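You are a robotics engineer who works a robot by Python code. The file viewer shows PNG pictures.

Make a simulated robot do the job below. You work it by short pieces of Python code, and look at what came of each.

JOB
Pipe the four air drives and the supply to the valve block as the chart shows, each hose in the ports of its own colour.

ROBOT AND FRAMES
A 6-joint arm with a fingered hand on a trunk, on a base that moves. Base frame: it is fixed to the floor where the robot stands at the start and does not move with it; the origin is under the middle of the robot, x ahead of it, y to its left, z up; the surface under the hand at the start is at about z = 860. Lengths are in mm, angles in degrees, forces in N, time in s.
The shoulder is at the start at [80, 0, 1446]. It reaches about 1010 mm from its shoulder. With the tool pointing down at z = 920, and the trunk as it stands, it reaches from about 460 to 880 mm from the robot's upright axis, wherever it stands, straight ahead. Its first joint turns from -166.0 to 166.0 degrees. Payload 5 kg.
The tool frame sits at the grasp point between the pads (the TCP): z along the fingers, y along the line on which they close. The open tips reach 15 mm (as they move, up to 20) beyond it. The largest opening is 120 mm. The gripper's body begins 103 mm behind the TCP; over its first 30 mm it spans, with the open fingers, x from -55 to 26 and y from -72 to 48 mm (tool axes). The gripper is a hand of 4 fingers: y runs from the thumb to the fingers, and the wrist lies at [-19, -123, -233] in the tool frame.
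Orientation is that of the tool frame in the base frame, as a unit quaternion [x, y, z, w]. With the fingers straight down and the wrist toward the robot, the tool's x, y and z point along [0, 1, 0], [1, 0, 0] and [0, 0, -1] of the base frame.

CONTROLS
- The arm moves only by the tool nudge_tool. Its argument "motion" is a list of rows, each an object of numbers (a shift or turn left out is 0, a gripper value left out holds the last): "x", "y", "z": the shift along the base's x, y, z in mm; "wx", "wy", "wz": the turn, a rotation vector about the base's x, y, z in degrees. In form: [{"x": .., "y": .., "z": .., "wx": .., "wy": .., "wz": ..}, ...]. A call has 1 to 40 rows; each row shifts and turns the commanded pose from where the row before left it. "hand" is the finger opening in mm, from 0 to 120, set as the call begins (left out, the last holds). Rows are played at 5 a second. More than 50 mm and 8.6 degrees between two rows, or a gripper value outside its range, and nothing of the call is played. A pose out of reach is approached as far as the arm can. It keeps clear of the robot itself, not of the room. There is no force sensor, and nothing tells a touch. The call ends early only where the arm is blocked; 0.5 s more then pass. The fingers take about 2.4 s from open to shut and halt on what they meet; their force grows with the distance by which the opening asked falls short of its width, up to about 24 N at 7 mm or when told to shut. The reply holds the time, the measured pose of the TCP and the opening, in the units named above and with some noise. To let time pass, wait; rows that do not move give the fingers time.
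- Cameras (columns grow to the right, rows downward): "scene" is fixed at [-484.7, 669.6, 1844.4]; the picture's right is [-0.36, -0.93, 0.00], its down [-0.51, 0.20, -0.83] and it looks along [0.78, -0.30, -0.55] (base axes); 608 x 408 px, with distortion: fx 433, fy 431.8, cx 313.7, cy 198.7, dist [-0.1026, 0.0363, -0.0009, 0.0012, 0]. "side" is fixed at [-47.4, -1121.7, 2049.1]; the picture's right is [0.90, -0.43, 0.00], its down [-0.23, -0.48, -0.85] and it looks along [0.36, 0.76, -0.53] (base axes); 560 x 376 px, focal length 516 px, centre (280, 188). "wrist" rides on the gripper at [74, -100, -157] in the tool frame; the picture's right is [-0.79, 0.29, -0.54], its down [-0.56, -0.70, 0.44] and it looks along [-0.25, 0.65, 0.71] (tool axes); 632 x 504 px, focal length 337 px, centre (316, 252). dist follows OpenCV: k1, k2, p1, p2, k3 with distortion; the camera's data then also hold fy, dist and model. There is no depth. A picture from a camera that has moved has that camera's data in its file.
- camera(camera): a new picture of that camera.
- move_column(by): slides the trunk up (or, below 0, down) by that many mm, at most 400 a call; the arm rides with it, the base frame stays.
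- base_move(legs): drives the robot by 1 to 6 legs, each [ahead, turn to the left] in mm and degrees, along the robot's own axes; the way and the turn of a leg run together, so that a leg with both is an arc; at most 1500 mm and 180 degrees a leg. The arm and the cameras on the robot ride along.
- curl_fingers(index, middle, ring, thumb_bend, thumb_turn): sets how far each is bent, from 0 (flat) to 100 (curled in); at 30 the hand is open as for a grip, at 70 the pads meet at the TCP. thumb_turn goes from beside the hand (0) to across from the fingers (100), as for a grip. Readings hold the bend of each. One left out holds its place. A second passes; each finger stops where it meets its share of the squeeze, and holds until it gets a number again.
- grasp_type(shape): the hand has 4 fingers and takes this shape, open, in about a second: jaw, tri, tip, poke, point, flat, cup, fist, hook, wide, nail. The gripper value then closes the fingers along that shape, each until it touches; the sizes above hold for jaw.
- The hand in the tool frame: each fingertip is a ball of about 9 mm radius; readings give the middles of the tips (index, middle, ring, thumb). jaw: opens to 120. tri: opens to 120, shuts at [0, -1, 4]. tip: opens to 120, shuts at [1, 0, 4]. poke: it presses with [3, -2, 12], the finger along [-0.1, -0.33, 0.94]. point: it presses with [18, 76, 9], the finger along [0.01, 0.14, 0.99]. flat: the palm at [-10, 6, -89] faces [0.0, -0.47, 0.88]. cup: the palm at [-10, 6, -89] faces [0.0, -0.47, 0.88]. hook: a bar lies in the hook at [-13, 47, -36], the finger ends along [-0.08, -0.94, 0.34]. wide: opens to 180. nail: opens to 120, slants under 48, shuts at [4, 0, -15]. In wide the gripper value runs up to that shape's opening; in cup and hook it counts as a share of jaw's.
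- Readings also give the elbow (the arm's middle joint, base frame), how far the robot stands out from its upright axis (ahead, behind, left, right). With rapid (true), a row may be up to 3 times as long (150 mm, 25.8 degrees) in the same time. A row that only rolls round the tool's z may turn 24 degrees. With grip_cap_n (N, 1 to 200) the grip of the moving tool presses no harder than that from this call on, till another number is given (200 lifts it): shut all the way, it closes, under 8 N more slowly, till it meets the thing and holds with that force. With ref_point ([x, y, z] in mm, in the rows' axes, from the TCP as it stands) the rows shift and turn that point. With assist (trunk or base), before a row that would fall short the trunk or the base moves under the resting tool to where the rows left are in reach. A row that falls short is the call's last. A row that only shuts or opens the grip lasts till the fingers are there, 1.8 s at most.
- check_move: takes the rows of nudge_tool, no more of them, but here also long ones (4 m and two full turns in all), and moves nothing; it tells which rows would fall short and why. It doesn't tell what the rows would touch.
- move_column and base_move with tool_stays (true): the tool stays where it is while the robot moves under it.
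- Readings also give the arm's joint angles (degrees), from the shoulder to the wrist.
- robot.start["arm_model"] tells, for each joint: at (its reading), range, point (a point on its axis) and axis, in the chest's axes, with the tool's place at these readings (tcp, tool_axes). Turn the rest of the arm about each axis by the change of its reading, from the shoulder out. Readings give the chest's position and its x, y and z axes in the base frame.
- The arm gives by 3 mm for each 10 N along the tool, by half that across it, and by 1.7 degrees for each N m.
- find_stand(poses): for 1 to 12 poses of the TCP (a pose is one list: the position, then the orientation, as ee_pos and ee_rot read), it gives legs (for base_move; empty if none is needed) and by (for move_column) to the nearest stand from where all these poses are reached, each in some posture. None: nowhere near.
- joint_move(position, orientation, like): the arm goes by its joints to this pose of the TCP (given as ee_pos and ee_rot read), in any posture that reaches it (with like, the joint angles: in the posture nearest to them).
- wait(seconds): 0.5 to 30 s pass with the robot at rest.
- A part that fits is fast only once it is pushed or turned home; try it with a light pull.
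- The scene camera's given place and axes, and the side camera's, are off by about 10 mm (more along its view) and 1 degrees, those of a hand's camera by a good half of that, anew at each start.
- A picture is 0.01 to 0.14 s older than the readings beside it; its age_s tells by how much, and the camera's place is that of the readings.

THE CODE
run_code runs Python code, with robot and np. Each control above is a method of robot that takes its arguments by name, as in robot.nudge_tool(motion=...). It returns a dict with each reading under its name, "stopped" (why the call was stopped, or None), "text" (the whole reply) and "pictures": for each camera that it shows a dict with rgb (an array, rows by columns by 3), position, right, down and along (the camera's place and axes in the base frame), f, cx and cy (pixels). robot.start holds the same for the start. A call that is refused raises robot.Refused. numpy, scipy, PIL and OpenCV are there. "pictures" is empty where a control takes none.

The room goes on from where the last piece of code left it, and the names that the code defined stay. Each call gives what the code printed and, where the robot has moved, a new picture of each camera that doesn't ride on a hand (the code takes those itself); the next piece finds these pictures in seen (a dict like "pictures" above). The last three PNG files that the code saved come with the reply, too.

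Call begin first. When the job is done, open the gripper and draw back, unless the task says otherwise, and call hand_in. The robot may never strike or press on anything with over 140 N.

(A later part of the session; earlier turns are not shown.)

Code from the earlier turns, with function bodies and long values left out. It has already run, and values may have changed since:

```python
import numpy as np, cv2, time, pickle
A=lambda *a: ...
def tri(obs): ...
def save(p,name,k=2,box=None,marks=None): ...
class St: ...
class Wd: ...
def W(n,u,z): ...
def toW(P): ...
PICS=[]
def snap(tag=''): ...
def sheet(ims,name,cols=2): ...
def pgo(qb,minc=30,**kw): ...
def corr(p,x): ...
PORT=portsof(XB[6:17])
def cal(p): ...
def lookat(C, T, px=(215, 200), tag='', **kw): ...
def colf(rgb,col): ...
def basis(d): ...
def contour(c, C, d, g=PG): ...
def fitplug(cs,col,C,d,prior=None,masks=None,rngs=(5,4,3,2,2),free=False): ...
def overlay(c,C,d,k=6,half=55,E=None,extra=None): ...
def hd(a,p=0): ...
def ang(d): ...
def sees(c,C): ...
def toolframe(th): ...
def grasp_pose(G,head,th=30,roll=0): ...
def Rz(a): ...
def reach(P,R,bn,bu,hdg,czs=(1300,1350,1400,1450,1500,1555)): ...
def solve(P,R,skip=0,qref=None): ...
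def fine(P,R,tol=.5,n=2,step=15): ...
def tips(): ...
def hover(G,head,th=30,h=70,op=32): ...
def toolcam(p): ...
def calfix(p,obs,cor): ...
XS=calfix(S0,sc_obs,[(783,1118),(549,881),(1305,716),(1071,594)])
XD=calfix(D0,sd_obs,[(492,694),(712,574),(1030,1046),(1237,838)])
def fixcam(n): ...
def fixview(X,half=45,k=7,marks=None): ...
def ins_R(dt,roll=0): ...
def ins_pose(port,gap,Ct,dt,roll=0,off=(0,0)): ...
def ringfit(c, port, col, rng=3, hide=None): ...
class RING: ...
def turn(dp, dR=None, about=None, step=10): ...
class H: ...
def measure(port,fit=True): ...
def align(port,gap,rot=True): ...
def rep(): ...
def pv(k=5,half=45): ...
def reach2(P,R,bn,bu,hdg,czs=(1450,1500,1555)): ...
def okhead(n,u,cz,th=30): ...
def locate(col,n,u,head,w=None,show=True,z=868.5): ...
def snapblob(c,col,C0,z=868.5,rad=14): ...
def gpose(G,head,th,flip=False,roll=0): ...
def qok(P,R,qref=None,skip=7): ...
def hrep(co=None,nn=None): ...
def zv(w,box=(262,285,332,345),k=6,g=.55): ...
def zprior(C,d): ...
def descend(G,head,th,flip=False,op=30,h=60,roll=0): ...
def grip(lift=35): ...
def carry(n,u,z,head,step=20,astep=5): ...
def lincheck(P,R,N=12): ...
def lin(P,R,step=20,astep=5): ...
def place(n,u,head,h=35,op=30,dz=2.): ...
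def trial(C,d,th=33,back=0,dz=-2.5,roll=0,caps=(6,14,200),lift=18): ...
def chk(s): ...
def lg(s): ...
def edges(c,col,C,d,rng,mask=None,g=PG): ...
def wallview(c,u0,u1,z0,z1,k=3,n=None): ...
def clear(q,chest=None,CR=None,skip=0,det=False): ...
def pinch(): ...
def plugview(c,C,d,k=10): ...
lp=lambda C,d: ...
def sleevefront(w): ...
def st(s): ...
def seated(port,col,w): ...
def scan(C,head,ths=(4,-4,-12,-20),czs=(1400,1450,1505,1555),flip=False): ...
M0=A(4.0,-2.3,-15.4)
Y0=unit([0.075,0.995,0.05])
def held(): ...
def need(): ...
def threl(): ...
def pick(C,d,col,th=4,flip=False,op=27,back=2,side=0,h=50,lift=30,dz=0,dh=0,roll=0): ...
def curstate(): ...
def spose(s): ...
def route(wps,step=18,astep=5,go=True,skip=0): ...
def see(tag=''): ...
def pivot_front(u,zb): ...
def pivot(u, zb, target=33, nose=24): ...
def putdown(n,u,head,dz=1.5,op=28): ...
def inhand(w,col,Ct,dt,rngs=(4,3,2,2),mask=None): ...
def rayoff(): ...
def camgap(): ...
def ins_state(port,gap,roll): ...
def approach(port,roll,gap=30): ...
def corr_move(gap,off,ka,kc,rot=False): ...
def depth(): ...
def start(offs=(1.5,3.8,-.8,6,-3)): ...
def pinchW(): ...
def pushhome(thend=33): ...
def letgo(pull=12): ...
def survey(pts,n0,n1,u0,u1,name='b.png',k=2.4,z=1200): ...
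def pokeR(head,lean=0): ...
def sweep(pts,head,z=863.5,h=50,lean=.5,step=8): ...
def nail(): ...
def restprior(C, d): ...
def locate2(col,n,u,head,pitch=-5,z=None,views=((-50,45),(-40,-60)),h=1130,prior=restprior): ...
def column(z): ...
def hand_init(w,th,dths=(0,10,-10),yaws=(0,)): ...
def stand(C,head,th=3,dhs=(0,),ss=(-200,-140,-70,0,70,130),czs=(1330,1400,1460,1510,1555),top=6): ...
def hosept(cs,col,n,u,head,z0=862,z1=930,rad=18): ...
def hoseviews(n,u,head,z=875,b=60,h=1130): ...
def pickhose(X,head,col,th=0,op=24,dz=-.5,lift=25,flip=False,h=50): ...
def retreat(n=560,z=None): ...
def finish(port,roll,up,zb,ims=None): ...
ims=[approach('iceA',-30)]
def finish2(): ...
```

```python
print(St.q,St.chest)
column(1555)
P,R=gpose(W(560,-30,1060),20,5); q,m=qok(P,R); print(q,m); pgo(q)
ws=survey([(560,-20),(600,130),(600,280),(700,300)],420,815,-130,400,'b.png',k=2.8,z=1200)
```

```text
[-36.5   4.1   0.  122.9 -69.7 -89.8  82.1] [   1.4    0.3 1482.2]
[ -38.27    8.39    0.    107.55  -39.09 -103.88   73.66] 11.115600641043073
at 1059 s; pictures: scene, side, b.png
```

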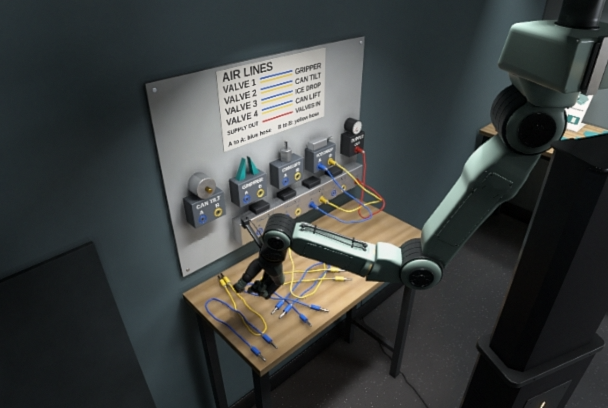

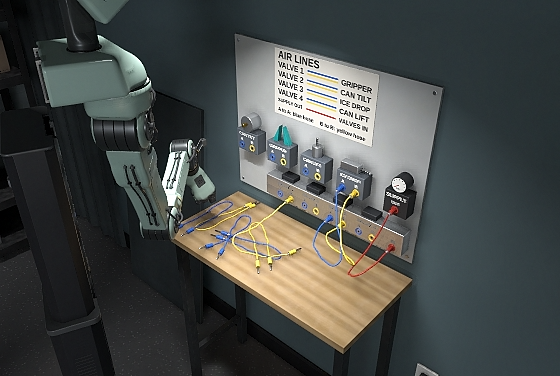

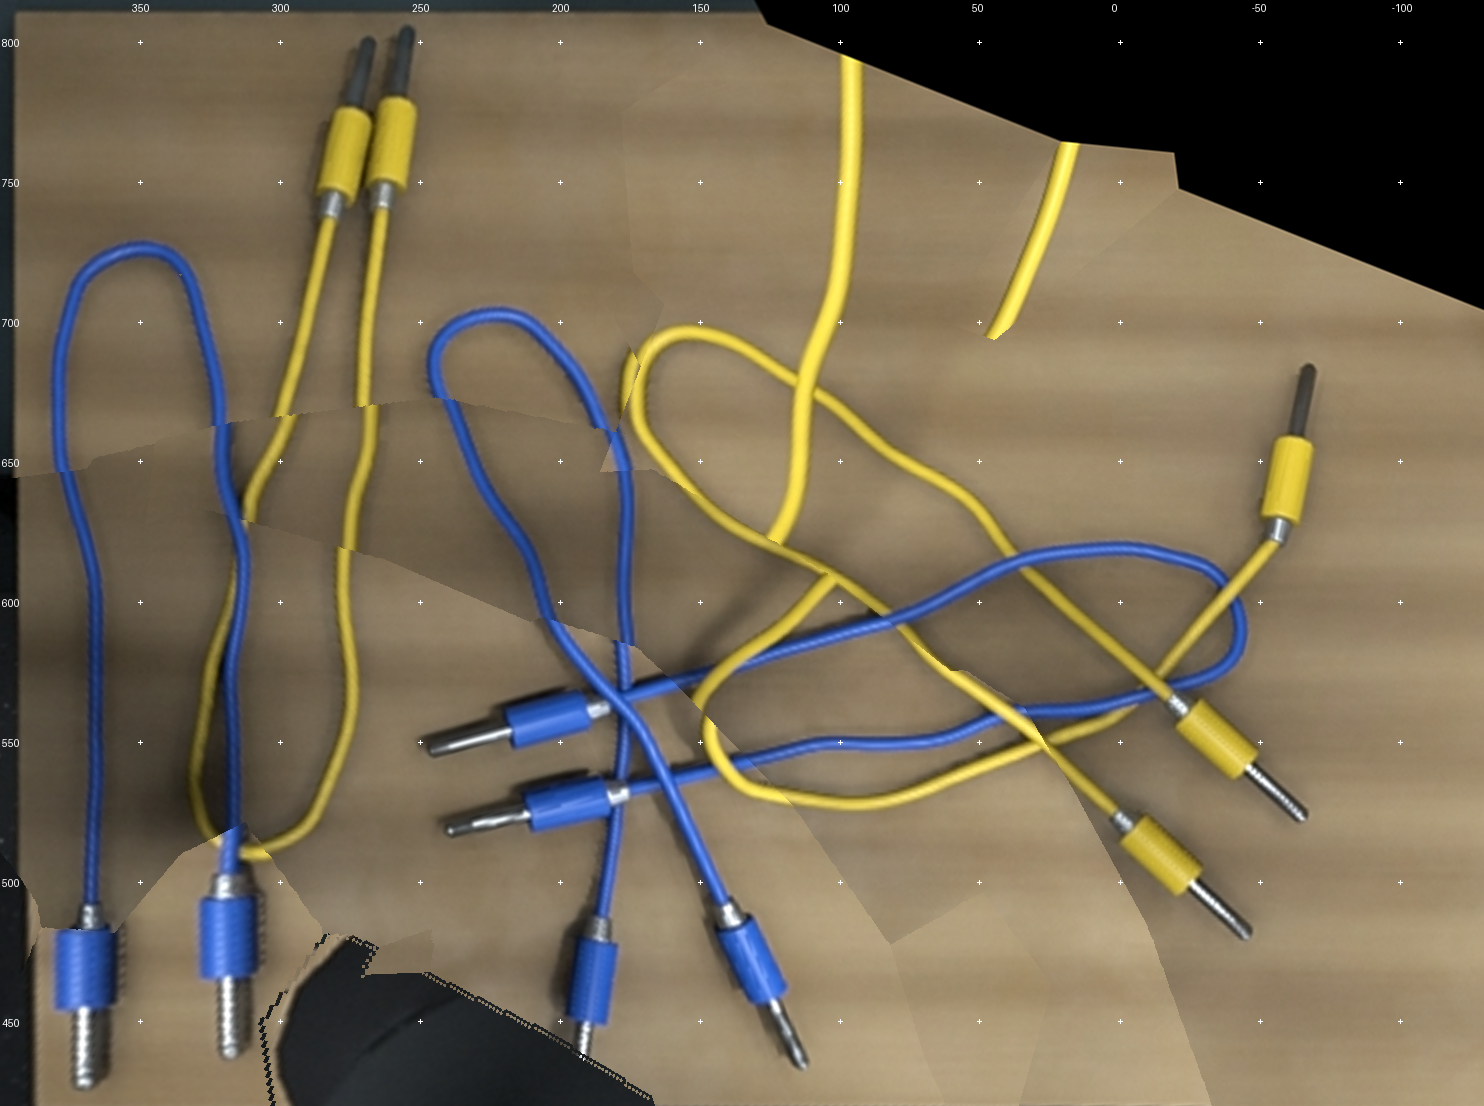

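```python
sheet([save(seen['scene'],None,8,(290,130,410,250)),save(seen['side'],None,8,(300,170,420,290))],'a.png')
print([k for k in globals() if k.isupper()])
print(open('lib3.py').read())
```

```text
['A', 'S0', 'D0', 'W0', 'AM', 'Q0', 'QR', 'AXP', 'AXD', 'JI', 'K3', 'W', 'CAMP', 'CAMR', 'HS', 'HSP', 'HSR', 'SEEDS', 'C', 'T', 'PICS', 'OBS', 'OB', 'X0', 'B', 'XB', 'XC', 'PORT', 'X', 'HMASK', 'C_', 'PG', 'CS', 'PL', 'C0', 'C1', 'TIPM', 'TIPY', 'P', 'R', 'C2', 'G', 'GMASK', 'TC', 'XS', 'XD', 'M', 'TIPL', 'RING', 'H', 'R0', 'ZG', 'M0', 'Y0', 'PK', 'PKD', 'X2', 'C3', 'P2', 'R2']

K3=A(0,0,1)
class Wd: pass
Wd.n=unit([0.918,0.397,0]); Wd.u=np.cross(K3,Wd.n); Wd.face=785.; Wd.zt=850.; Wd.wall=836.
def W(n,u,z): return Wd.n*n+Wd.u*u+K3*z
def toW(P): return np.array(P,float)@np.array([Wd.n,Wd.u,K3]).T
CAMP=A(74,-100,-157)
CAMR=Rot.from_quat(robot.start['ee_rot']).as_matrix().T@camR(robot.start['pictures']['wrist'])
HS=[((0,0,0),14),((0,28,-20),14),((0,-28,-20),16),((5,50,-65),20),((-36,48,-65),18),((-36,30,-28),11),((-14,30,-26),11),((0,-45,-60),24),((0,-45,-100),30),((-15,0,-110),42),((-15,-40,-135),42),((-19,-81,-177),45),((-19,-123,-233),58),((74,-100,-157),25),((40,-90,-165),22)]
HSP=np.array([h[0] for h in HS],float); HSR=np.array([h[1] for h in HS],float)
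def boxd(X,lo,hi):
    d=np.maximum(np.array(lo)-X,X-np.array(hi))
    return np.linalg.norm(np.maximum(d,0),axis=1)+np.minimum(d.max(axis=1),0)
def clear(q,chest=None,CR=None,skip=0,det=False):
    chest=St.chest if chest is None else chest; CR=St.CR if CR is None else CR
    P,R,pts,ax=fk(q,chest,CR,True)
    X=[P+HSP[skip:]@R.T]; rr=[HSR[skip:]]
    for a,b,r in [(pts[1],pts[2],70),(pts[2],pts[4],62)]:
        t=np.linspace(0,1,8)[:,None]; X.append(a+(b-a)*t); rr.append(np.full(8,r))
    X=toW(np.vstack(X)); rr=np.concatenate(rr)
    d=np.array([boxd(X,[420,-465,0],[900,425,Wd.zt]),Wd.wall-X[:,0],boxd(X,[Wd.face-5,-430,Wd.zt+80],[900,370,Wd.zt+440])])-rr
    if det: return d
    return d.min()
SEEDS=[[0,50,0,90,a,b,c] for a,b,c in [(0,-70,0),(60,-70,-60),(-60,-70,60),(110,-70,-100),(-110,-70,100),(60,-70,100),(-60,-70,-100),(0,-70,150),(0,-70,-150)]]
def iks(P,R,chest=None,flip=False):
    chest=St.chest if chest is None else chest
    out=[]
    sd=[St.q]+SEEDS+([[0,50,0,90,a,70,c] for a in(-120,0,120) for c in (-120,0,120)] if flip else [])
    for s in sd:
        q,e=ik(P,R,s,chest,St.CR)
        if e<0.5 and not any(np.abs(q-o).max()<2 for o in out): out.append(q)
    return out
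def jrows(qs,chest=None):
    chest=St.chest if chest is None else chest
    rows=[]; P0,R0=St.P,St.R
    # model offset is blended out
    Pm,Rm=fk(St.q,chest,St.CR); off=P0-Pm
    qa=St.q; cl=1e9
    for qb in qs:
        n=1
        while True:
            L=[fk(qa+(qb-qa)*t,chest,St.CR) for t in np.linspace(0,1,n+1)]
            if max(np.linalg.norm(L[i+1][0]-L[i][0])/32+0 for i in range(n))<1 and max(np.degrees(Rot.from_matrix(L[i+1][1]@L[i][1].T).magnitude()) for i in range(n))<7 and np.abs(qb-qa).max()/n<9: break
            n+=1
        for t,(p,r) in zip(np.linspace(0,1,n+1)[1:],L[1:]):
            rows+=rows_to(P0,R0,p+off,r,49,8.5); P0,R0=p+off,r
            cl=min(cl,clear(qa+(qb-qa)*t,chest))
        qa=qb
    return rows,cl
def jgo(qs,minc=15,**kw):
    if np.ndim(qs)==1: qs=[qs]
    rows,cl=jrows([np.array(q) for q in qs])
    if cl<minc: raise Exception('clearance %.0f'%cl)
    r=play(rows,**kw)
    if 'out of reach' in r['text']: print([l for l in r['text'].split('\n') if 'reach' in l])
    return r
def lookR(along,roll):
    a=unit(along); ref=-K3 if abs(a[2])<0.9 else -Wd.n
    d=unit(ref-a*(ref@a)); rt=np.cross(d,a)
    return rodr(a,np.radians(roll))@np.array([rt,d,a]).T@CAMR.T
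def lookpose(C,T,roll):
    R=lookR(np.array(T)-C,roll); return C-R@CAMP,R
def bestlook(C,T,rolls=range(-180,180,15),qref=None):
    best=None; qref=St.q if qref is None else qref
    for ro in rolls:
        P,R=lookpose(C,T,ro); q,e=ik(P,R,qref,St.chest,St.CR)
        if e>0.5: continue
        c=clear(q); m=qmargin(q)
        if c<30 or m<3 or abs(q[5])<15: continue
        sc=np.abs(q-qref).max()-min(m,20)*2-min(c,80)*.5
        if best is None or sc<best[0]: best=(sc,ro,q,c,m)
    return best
at 1059 s; pictures: a.png
```

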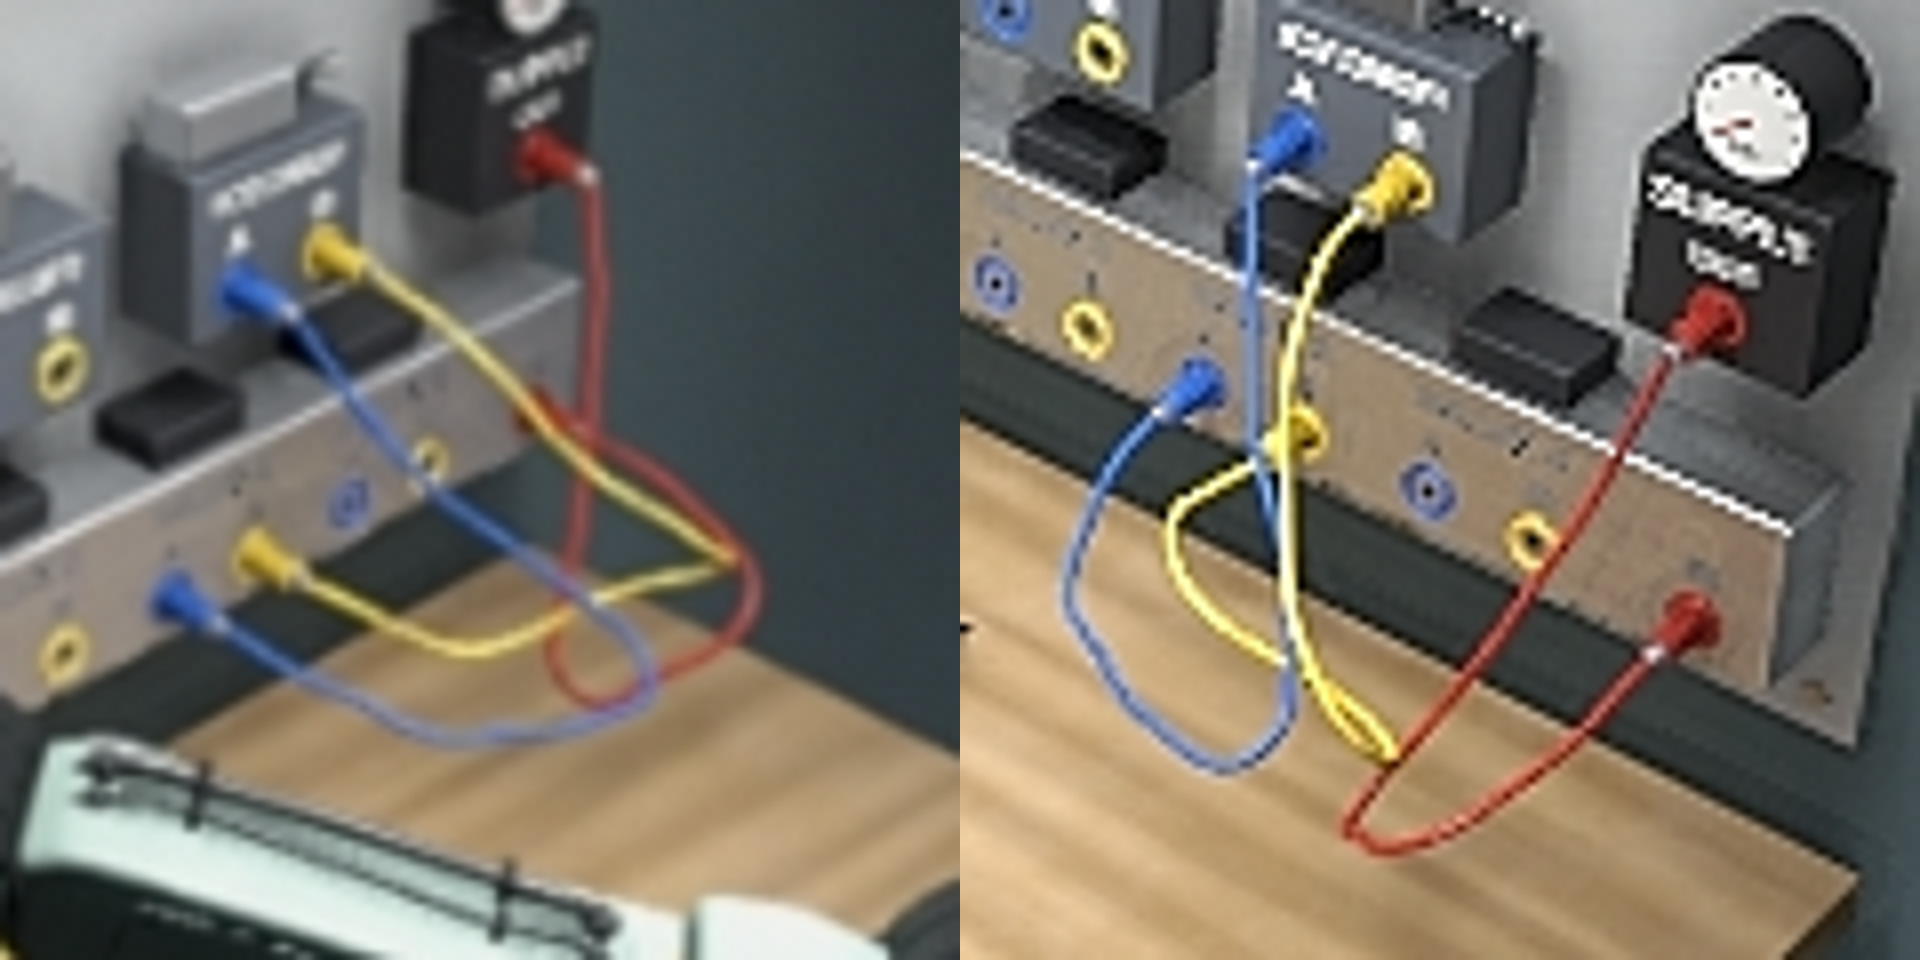

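```python
sc=corr(seen['scene'],XS); sd=corr(seen['side'],XD)
for nm,a,b in [('blue',(371,216),(339,264)),('yellow',(381.5,200),(354,264)),('red',(365,218),(349,274)),('iceA',(321,166),(342,187))]:
    X,e=tri([(sc,a),(sd,b)]); print(nm,toW(X),e)
for nm,(n,u,h) in dict(Y2b=(548,-37,228),Y2a=(509,-16,225),B3a=(558,204,102),B3b=(527,198,102),B2a=(464,189,168),B2b=(471,132,204),B1a=(470,369,180),B1b=(481,318,180),Y3b=(645,-60,-8)).items():
    print(nm,stand(W(n,u,869),h,dhs=(0,-12),ss=(0,),top=4))
```

```text
blue [ 609.04 -283.62  951.76] [7.0, 7.0]
yellow [ 607.75 -342.51  991.32] [1.8, 1.8]
red [ 646.56 -305.09  905.98] [0.2, 0.2]
iceA [ 761.36 -173.59 1134.95] [0.9, 0.9]
Y2b [(8, -12, 0, 1555, -140), (0, -12, 0, 1510, -132), (-9, 0, 0, 1510, -142)]
Y2a [(4, -12, 0, 1555, -130), (2, 0, 0, 1555, -139), (-9, 0, 0, 1510, -135), (-9, -12, 0, 1510, -125)]
B3a [(26, 0, 0, 1400, 15), (26, 0, 0, 1460, 16), (26, 0, 0, 1510, 18), (26, 0, 0, 1555, 19)]
B3b [(26, 0, 0, 1400, 16), (26, 0, 0, 1460, 18), (26, 0, 0, 1510, 19), (26, 0, 0, 1555, 21)]
B2a [(26, 0, 0, 1510, -66), (26, 0, 0, 1555, -71), (26, -12, 0, 1460, -50), (26, -12, 0, 1510, -54)]
B2b [(18, -12, 0, 1555, -97), (13, 0, 0, 1555, -106), (12, -12, 0, 1510, -92), (7, 0, 0, 1510, -101)]
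B1a [(26, 0, 0, 1460, -57), (26, 0, 0, 1510, -63), (26, 0, 0, 1555, -68), (26, -12, 0, 1400, -40)]
B1b [(26, 0, 0, 1460, -62), (26, 0, 0, 1510, -67), (26, 0, 0, 1555, -72), (26, -12, 0, 1460, -50)]
Y3b [(18, 0, 0, 1555, 120), (16, 0, 0, 1510, 113), (9, 0, 0, 1460, 107), (1, 0, 0, 1400, 100)]
at 1059 s; pictures: none, as the robot has not moved
```

```python
w=lookat((500,-20,1110),(525,-25,865))
Ca,da=locate('y',509,-15,225,w=w); ia=locate.im[1]
Cb,db=locate('y',550,-35,228,w=w); ib=locate.im[1]
sheet([save(w,None,1),ia,ib],'a.png',3)
print(stand(Ca,225,dhs=(0,-8,-15,-22),ss=(0,),czs=(1555,),top=4))
```

```text
plug [511.02 -14.87 870.95] [-133.11   -5.86] cost 0.12 [86]
plug [551.55 -34.17 871.7 ] [-130.93   -9.35] cost 0.12 [86]
[(7, -22, 0, 1555, -121), (5, -15, 0, 1555, -127), (3, -8, 0, 1555, -133), (1, 0, 0, 1555, -139)]
at 1062 s; pictures: scene, side, a.png
```

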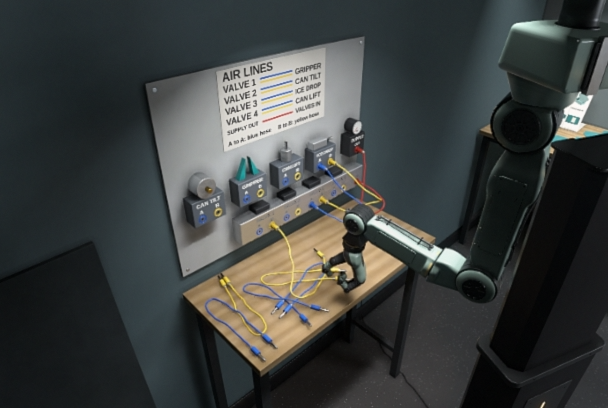

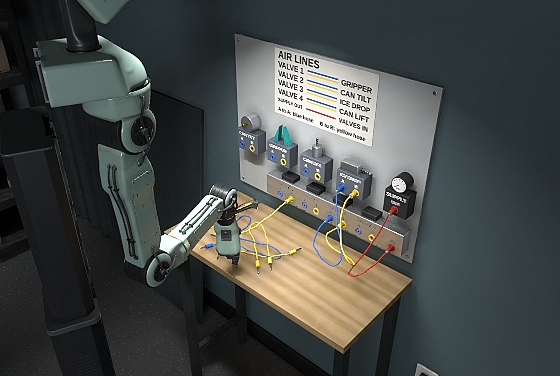

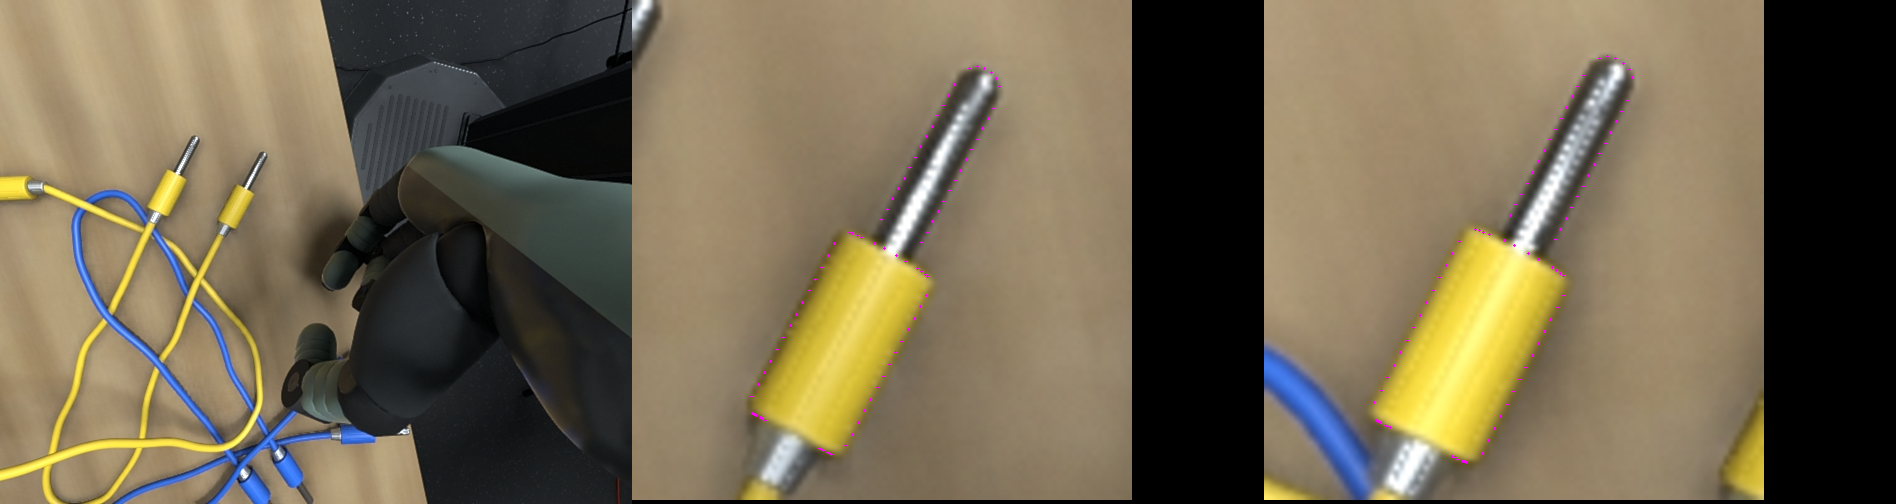

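```python
P,R=gpose(W(511,-15,930),212,3); q,m=qok(P,R); print(q,m); pgo(q,hand=25); w2=snap()
C,d=fitplug([cal(w),cal(w2)],'y',Ca,da,prior=restprior,rngs=(6,4,3,2,2)); print(toW(C),ang(d),fitplug.cost,fitplug.n)
sheet([save(w2,None,1),overlay(cal(w2),C,d,5,50)],'a.png',2)
```

```text
[ -15.34   23.86    0.     63.35   29.48 -112.59 -122.78] 2.4106269832183926
[510.89 -14.93 871.59] [-133.22   -6.  ] 0.24878538654234206 [86, 69]
at 1071 s; pictures: scene, side, a.png
```

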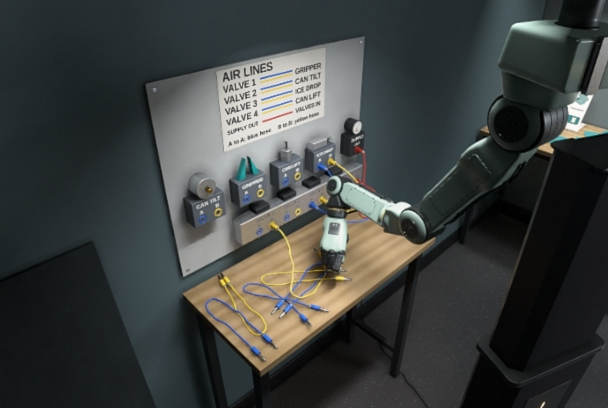

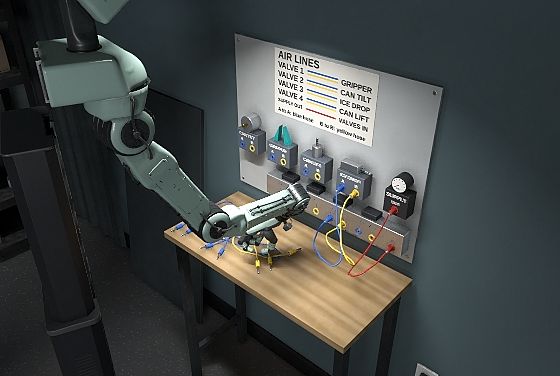

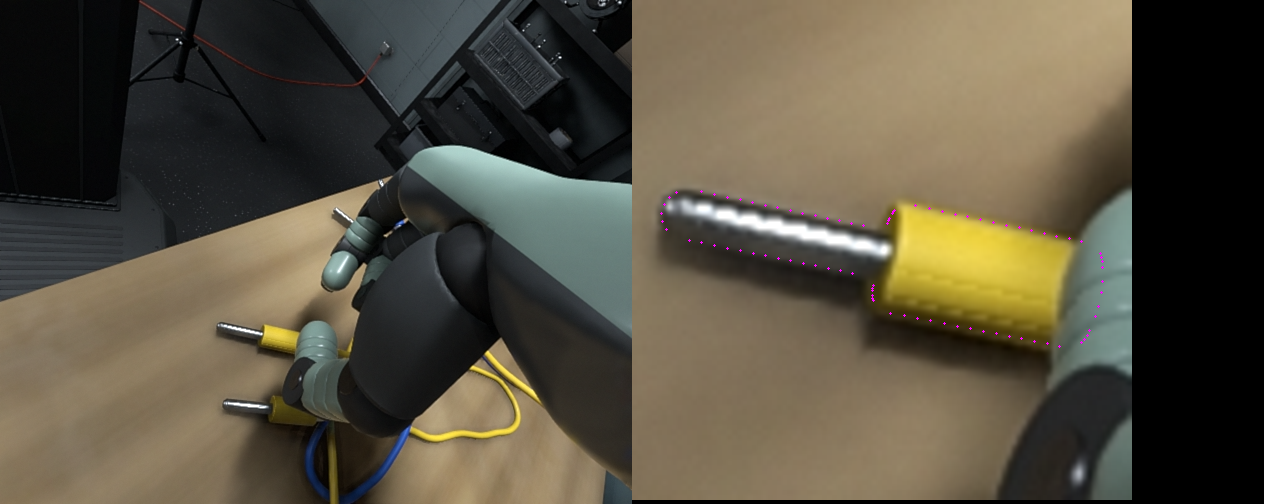

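```python
def showpick(extra=[]):
    sheet([i.resize((i.width*4//5,i.height*4//5)) for i in pick.im]+[zv(PICS[-1],(0,0,632,504),.7,.8)]+extra,'a.png',4)
pick.im=[]
try:
    pick(C,d,'y',th=2,back=2,dh=-15,op=25,side=-2,dz=-1,lift=20,h=45)
finally: showpick()
H.head%=360; print(curstate())
```

```text
at [-1.61 -0.87  1.41]
in hand: th 2.3 yawoff -7.8 ahead 0.1 low 3.0 cost 0.26 [65]
[510.37 -10.83 889.2  211.55   1.94   0.04]
at 1082 s; pictures: scene, side, a.png
```

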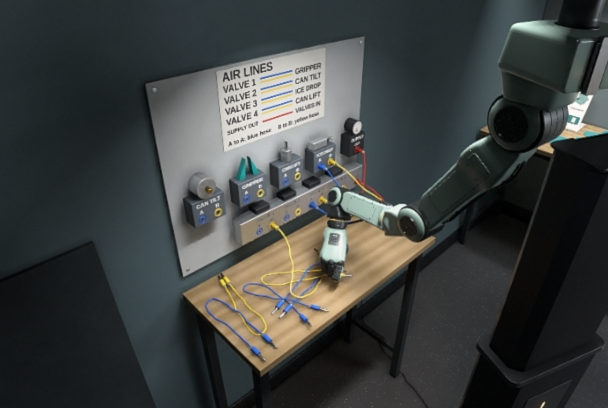

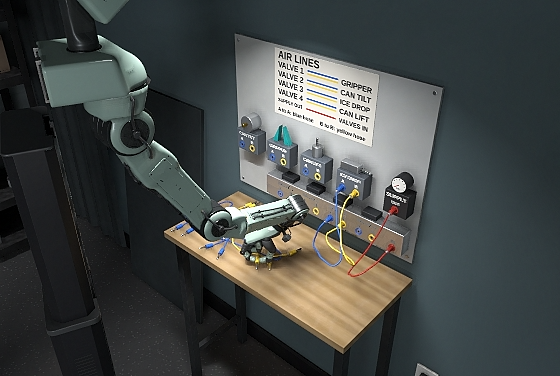

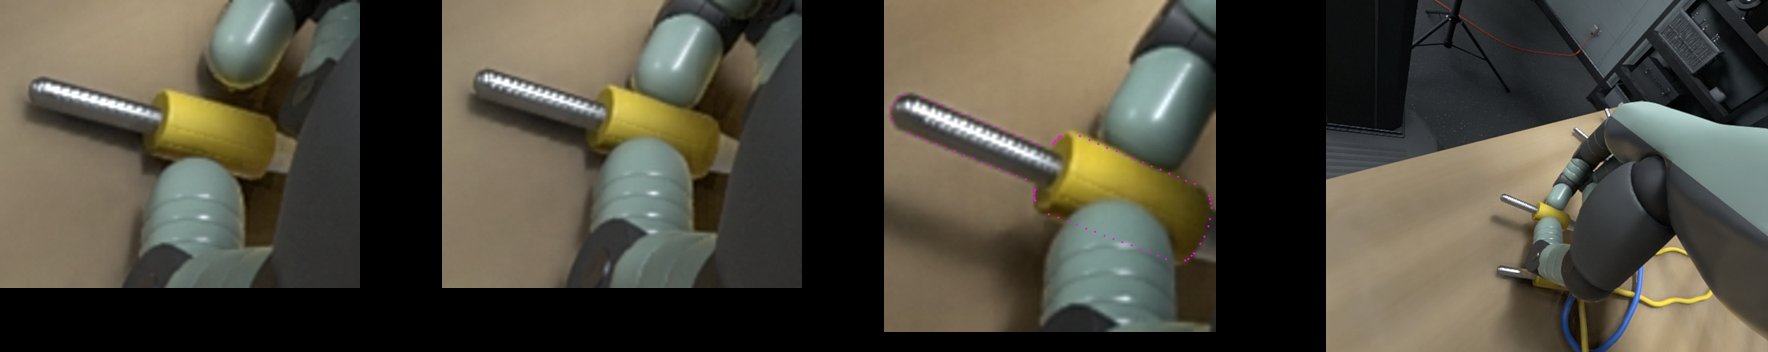

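```python
def fx(k=4):
    sd=robot.camera(camera='side')['pictures']['side']; sc=robot.camera(camera='scene')['pictures']['scene']
    return [save(sc,None,k,(190,190,430,370)),save(sd,None,k,(160,170,400,350))]
wp=[(510,-11,905,205,2),(505,-110,915,190,2)]
print(route(wp,go=False)); route(wp,step=12); i1=see()
sheet(fx(),'a.png')
```

```text
(np.float64(7.8), array([ 505., -110.,  915.,  190.,    2.,    0.]), array([  -1.,   22.,    0.,   65.,   32., -107., -117.]))
 in hand: th 1.5 yawoff -10.0 ahead 0.1 low 2.5 cost 0.28 [65]
at 1086 s; pictures: scene, side, a.png
```

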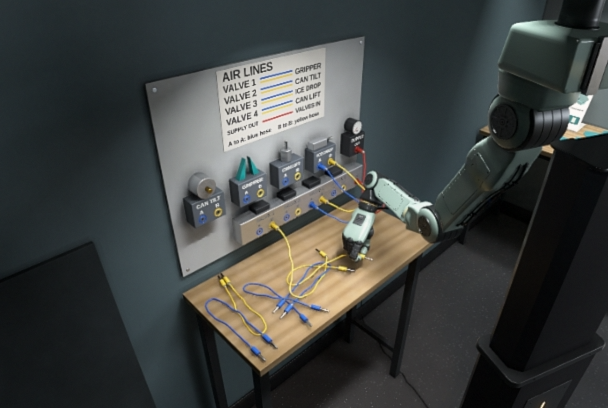

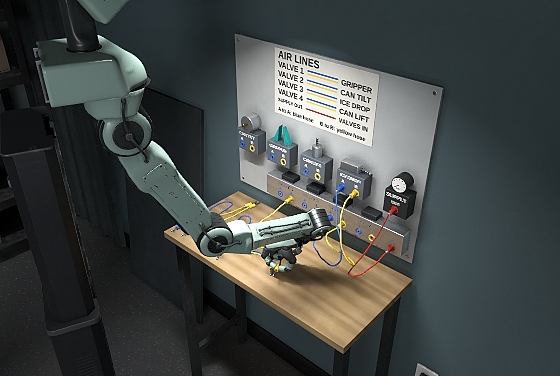

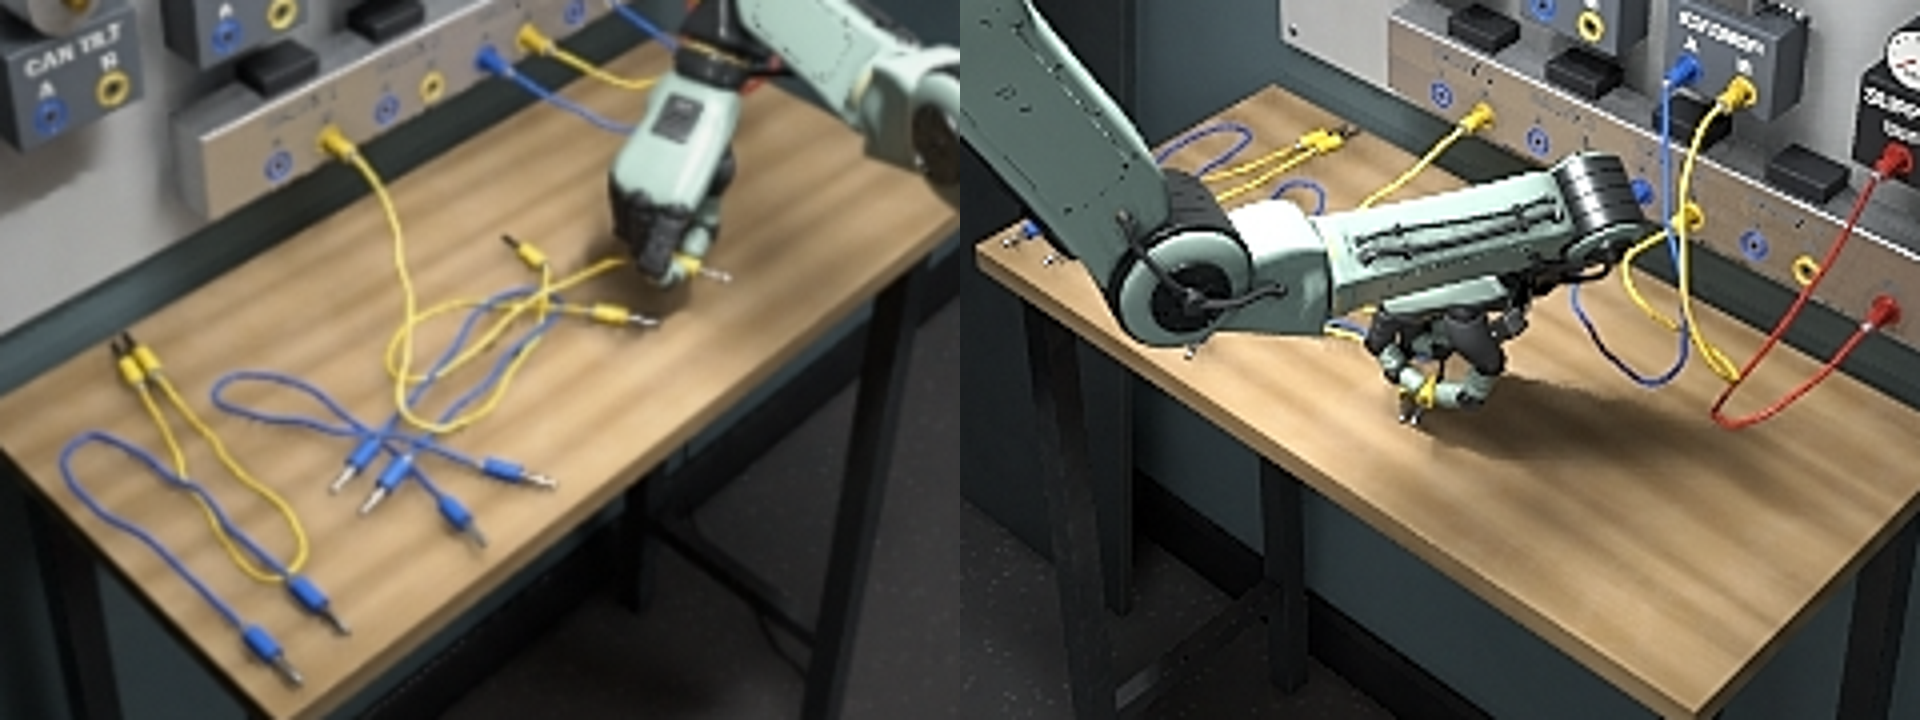

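```python
wp=[(485,-230,915,165,2),(490,-340,915,150,2)]
print(route(wp,go=False)); route(wp,step=12); i1=see()
sheet(fx(),'a.png')
```

```text
(np.float64(8.2), array([ 503., -129.,  916.,  186.,    2.,    0.]), array([   2.,   21.,    0.,   65.,   33., -107., -116.]))
 in hand: th 6.1 yawoff -3.5 ahead -0.0 low 3.9 cost 0.17 [68]
at 1093 s; pictures: scene, side, a.png
```

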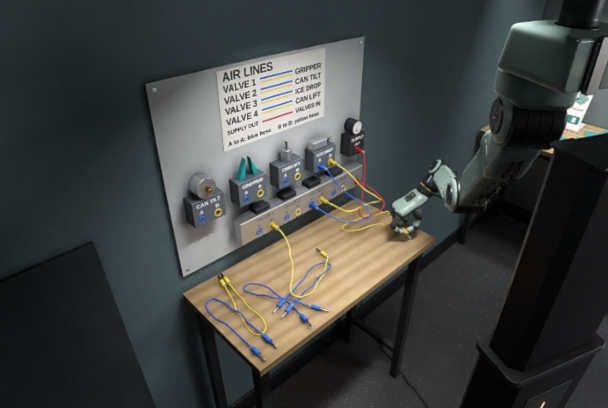

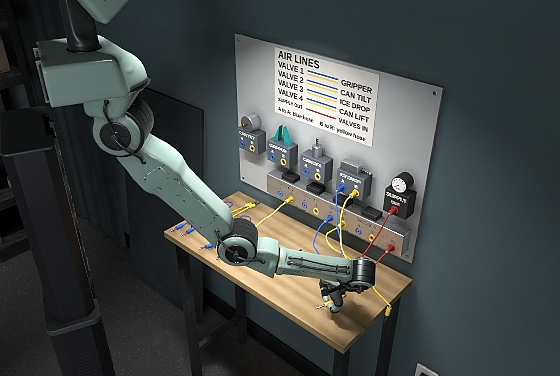

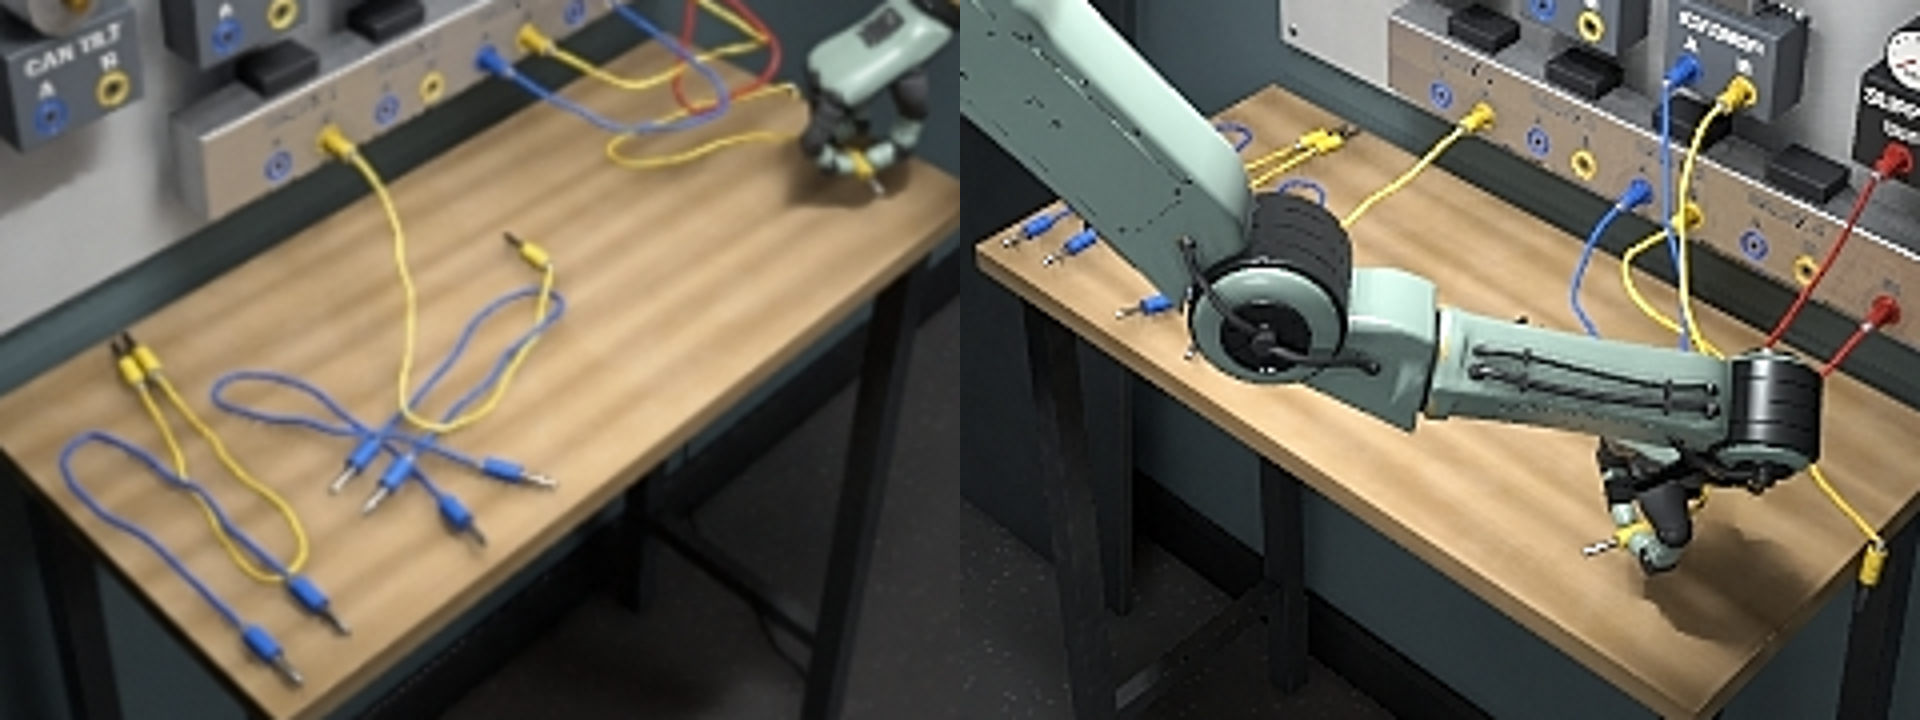

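```python
wp=[(490,-300,985,140,2),(500,-200,1000,110,2)]
print(route(wp,go=False)); route(wp,step=12); i1=see()
sheet(fx(),'a.png')
# rough finger chains in the tool frame (nail, holding)
FING=[((4,14,-15),9.5),((5,28,-20),10),((5,44,-30),11),((5,50,-48),11),((5,52,-70),13),((5,45,-95),16),((-18,30,-22),10),((-18,50,-45),11),((-40,30,-22),10),((-40,50,-45),11),((-40,52,-70),13),
      ((3,-19,-16),10),((3,-34,-20),11),((3,-48,-28),13),((0,-50,-48),15),((0,-45,-70),24),((0,-45,-100),30),((-15,0,-110),40),((-15,-40,-135),42),((74,-100,-157),25)]
FP=A([f[0] for f in FING]); FR=A([f[1] for f in FING])
def handgap(port,roll,others,th=32):
    dt=A(np.cos(np.radians(th)),0,np.sin(np.radians(th))); Ct=M0+np.cross(dt,Y0)*2.5
    P,R=ins_pose(port,-27,Ct,dt,roll); X=P+FP@R.T; out={}
    for o in others:
        t=np.clip((PORT[o]-X)@Wd.n,0,40); Q=PORT[o]-t[:,None]*Wd.n; dd=np.linalg.norm(X-Q,axis=1)-FR-np.where(t<30,7,4); out[o]=(round(dd.min()),int(dd.argmin()))
    q,m=qok(P,R); return out,round(m)
for ro in (20,35,50,60,70,80,90): print('v4A',ro,handgap('v4A',ro,['v3B','v4B','IN','OUT','iceB']))
for ro in (-15,0,10,20,30): print('v4B',ro,handgap('v4B',ro,['v4A','IN','OUT','iceB']))
for ro in (35,50,60,70,80,90): print('v2A',ro,handgap('v2A',ro,['v1B','v2B','v3A','iceA']),'v2B',handgap('v2B',ro,['v2A','v3A','v3B','iceA']))
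print(handgap('iceA',-30,['iceB']))
```

```text
(np.float64(13.0), array([ 490., -300.,  985.,  140.,    2.,    0.]), array([  24.,   21.,    0.,   77.,   39., -102.,  -89.]))
 in hand: th 7.1 yawoff -1.3 ahead -0.2 low 4.1 cost 0.15 [70]
v4A 20 ({'v3B': (19, 13), 'v4B': (-13, 2), 'IN': (53, 4), 'OUT': (86, 17), 'iceB': (11, 19)}, 19)
v4A 35 ({'v3B': (31, 12), 'v4B': (-7, 3), 'IN': (43, 4), 'OUT': (77, 18), 'iceB': (27, 19)}, 19)
v4A 50 ({'v3B': (40, 12), 'v4B': (5, 4), 'IN': (32, 5), 'OUT': (41, 19), 'iceB': (55, 16)}, 19)
v4A 60 ({'v3B': (45, 11), 'v4B': (11, 4), 'IN': (31, 5), 'OUT': (9, 19), 'iceB': (68, 16)}, 17)
v4A 70 ({'v3B': (48, 11), 'v4B': (7, 17), 'IN': (36, 17), 'OUT': (-24, 19), 'iceB': (77, 15)}, 10)
v4A 80 ({'v3B': (51, 11), 'v4B': (4, 17), 'IN': (31, 17), 'OUT': (-1, 19), 'iceB': (83, 13)}, -99)
v4A 90 ({'v3B': (49, 8), 'v4B': (3, 17), 'IN': (30, 17), 'OUT': (32, 19), 'iceB': (87, 13)}, -99)
v4B -15 ({'v4A': (-13, 13), 'IN': (28, 2), 'OUT': (58, 5), 'iceB': (29, 19)}, 19)
v4B 0 ({'v4A': (-5, 13), 'IN': (17, 2), 'OUT': (59, 5), 'iceB': (-6, 19)}, 19)
v4B 10 ({'v4A': (3, 13), 'IN': (12, 7), 'OUT': (57, 17), 'iceB': (2, 19)}, 19)
v4B 20 ({'v4A': (12, 13), 'IN': (6, 3), 'OUT': (54, 17), 'iceB': (29, 19)}, 19)
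v4B 30 ({'v4A': (18, 12), 'IN': (1, 4), 'OUT': (44, 18), 'iceB': (57, 19)}, 19)
v2A 35 ({'v1B': (31, 12), 'v2B': (-7, 3), 'v3A': (31, 4), 'iceA': (108, 17)}, 19) v2B ({'v2A': (21, 12), 'v3A': (-8, 3), 'v3B': (31, 4), 'iceA': (65, 18)}, 19)
v2A 50 ({'v1B': (40, 12), 'v2B': (5, 4), 'v3A': (21, 5), 'iceA': (77, 19)}, 19) v2B ({'v2A': (29, 12), 'v3A': (-4, 4), 'v3B': (21, 5), 'iceA': (28, 19)}, 19)
v2A 60 ({'v1B': (45, 11), 'v2B': (11, 4), 'v3A': (20, 5), 'iceA': (44, 19)}, 19) v2B ({'v2A': (33, 11), 'v3A': (6, 4), 'v3B': (20, 5), 'iceA': (-3, 19)}, 19)
v2A 70 ({'v1B': (48, 11), 'v2B': (7, 17), 'v3A': (27, 5), 'iceA': (15, 19)}, 19) v2B ({'v2A': (36, 11), 'v3A': (5, 17), 'v3B': (27, 5), 'iceA': (-18, 19)}, 19)
v2A 80 ({'v1B': (51, 11), 'v2B': (4, 17), 'v3A': (22, 17), 'iceA': (0, 19)}, 19) v2B ({'v2A': (39, 11), 'v3A': (1, 17), 'v3B': (22, 17), 'iceA': (11, 19)}, 19)
v2A 90 ({'v1B': (49, 8), 'v2B': (3, 17), 'v3A': (20, 17), 'iceA': (18, 19)}, 19) v2B ({'v2A': (40, 8), 'v3A': (0, 17), 'v3B': (20, 17), 'iceA': (42, 19)}, 19)
({'iceB': (12, 8)}, 19)
at 1100 s; pictures: scene, side, a.png
```

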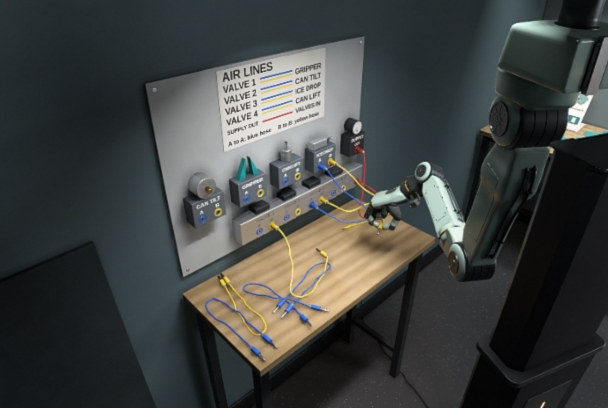

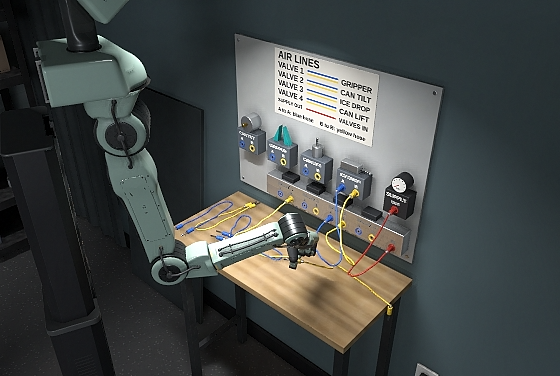

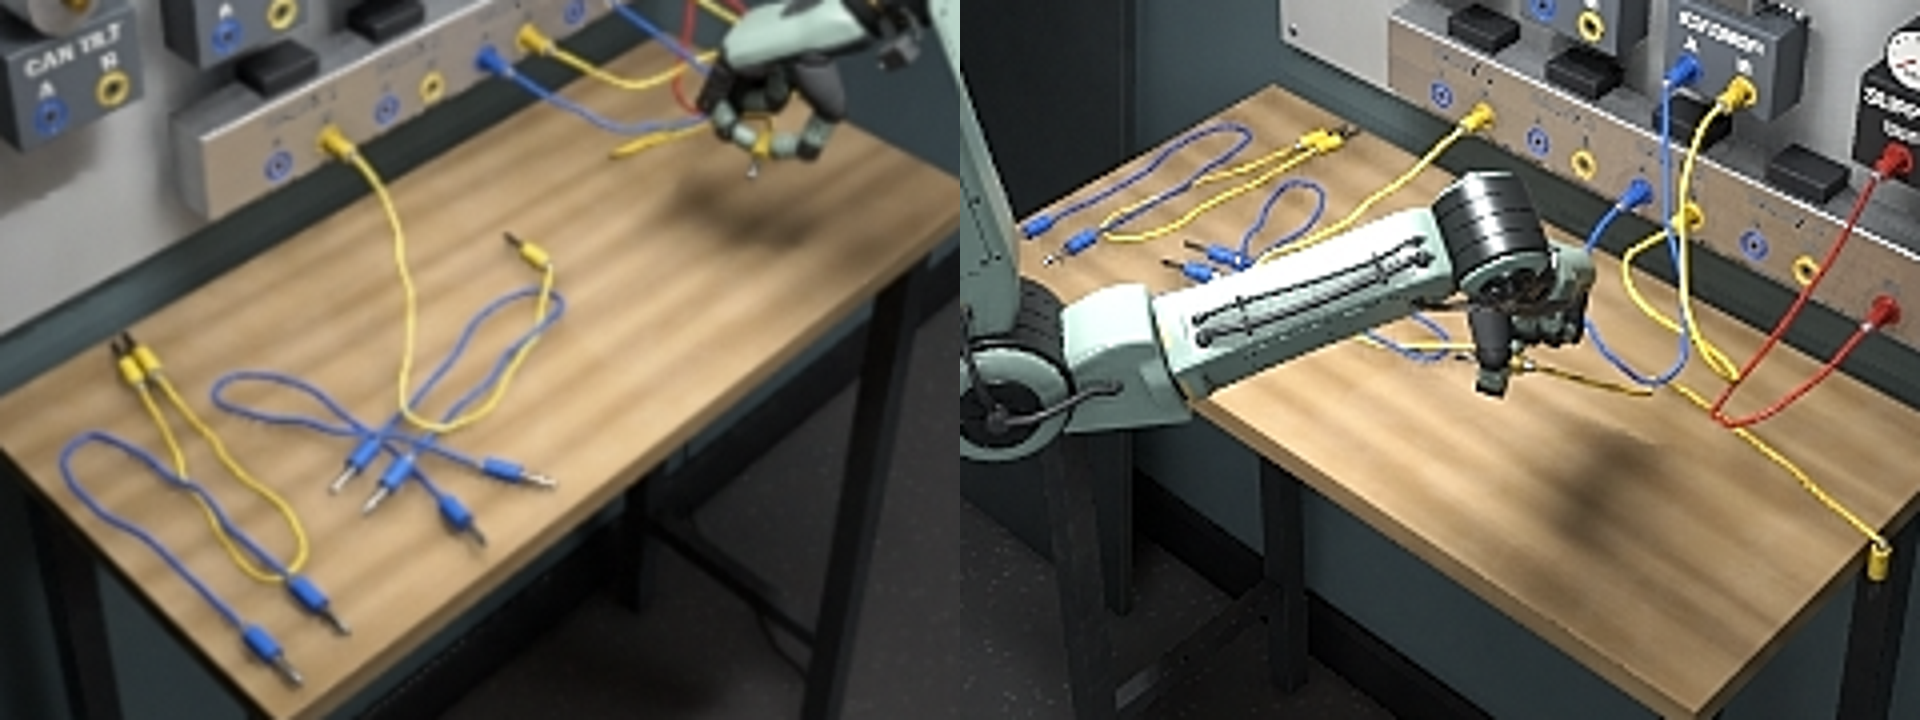

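```python
wp=[(500,-170,1090,90,10),(530,-60,1110,60,20)]
print(route(wp,go=False)); route(wp,step=12); i1=see()
sheet(fx(),'a.png')
```

```text
(np.float64(17.6), array([ 530.,  -60., 1110.,   60.,   20.,    0.]), array([-15.,  -5.,   0., 129.,   1., -82.,  29.]))
 in hand: th 12.2 yawoff 2.8 ahead -0.0 low 5.0 cost 0.18 [70]
at 1106 s; pictures: scene, side, a.png
```

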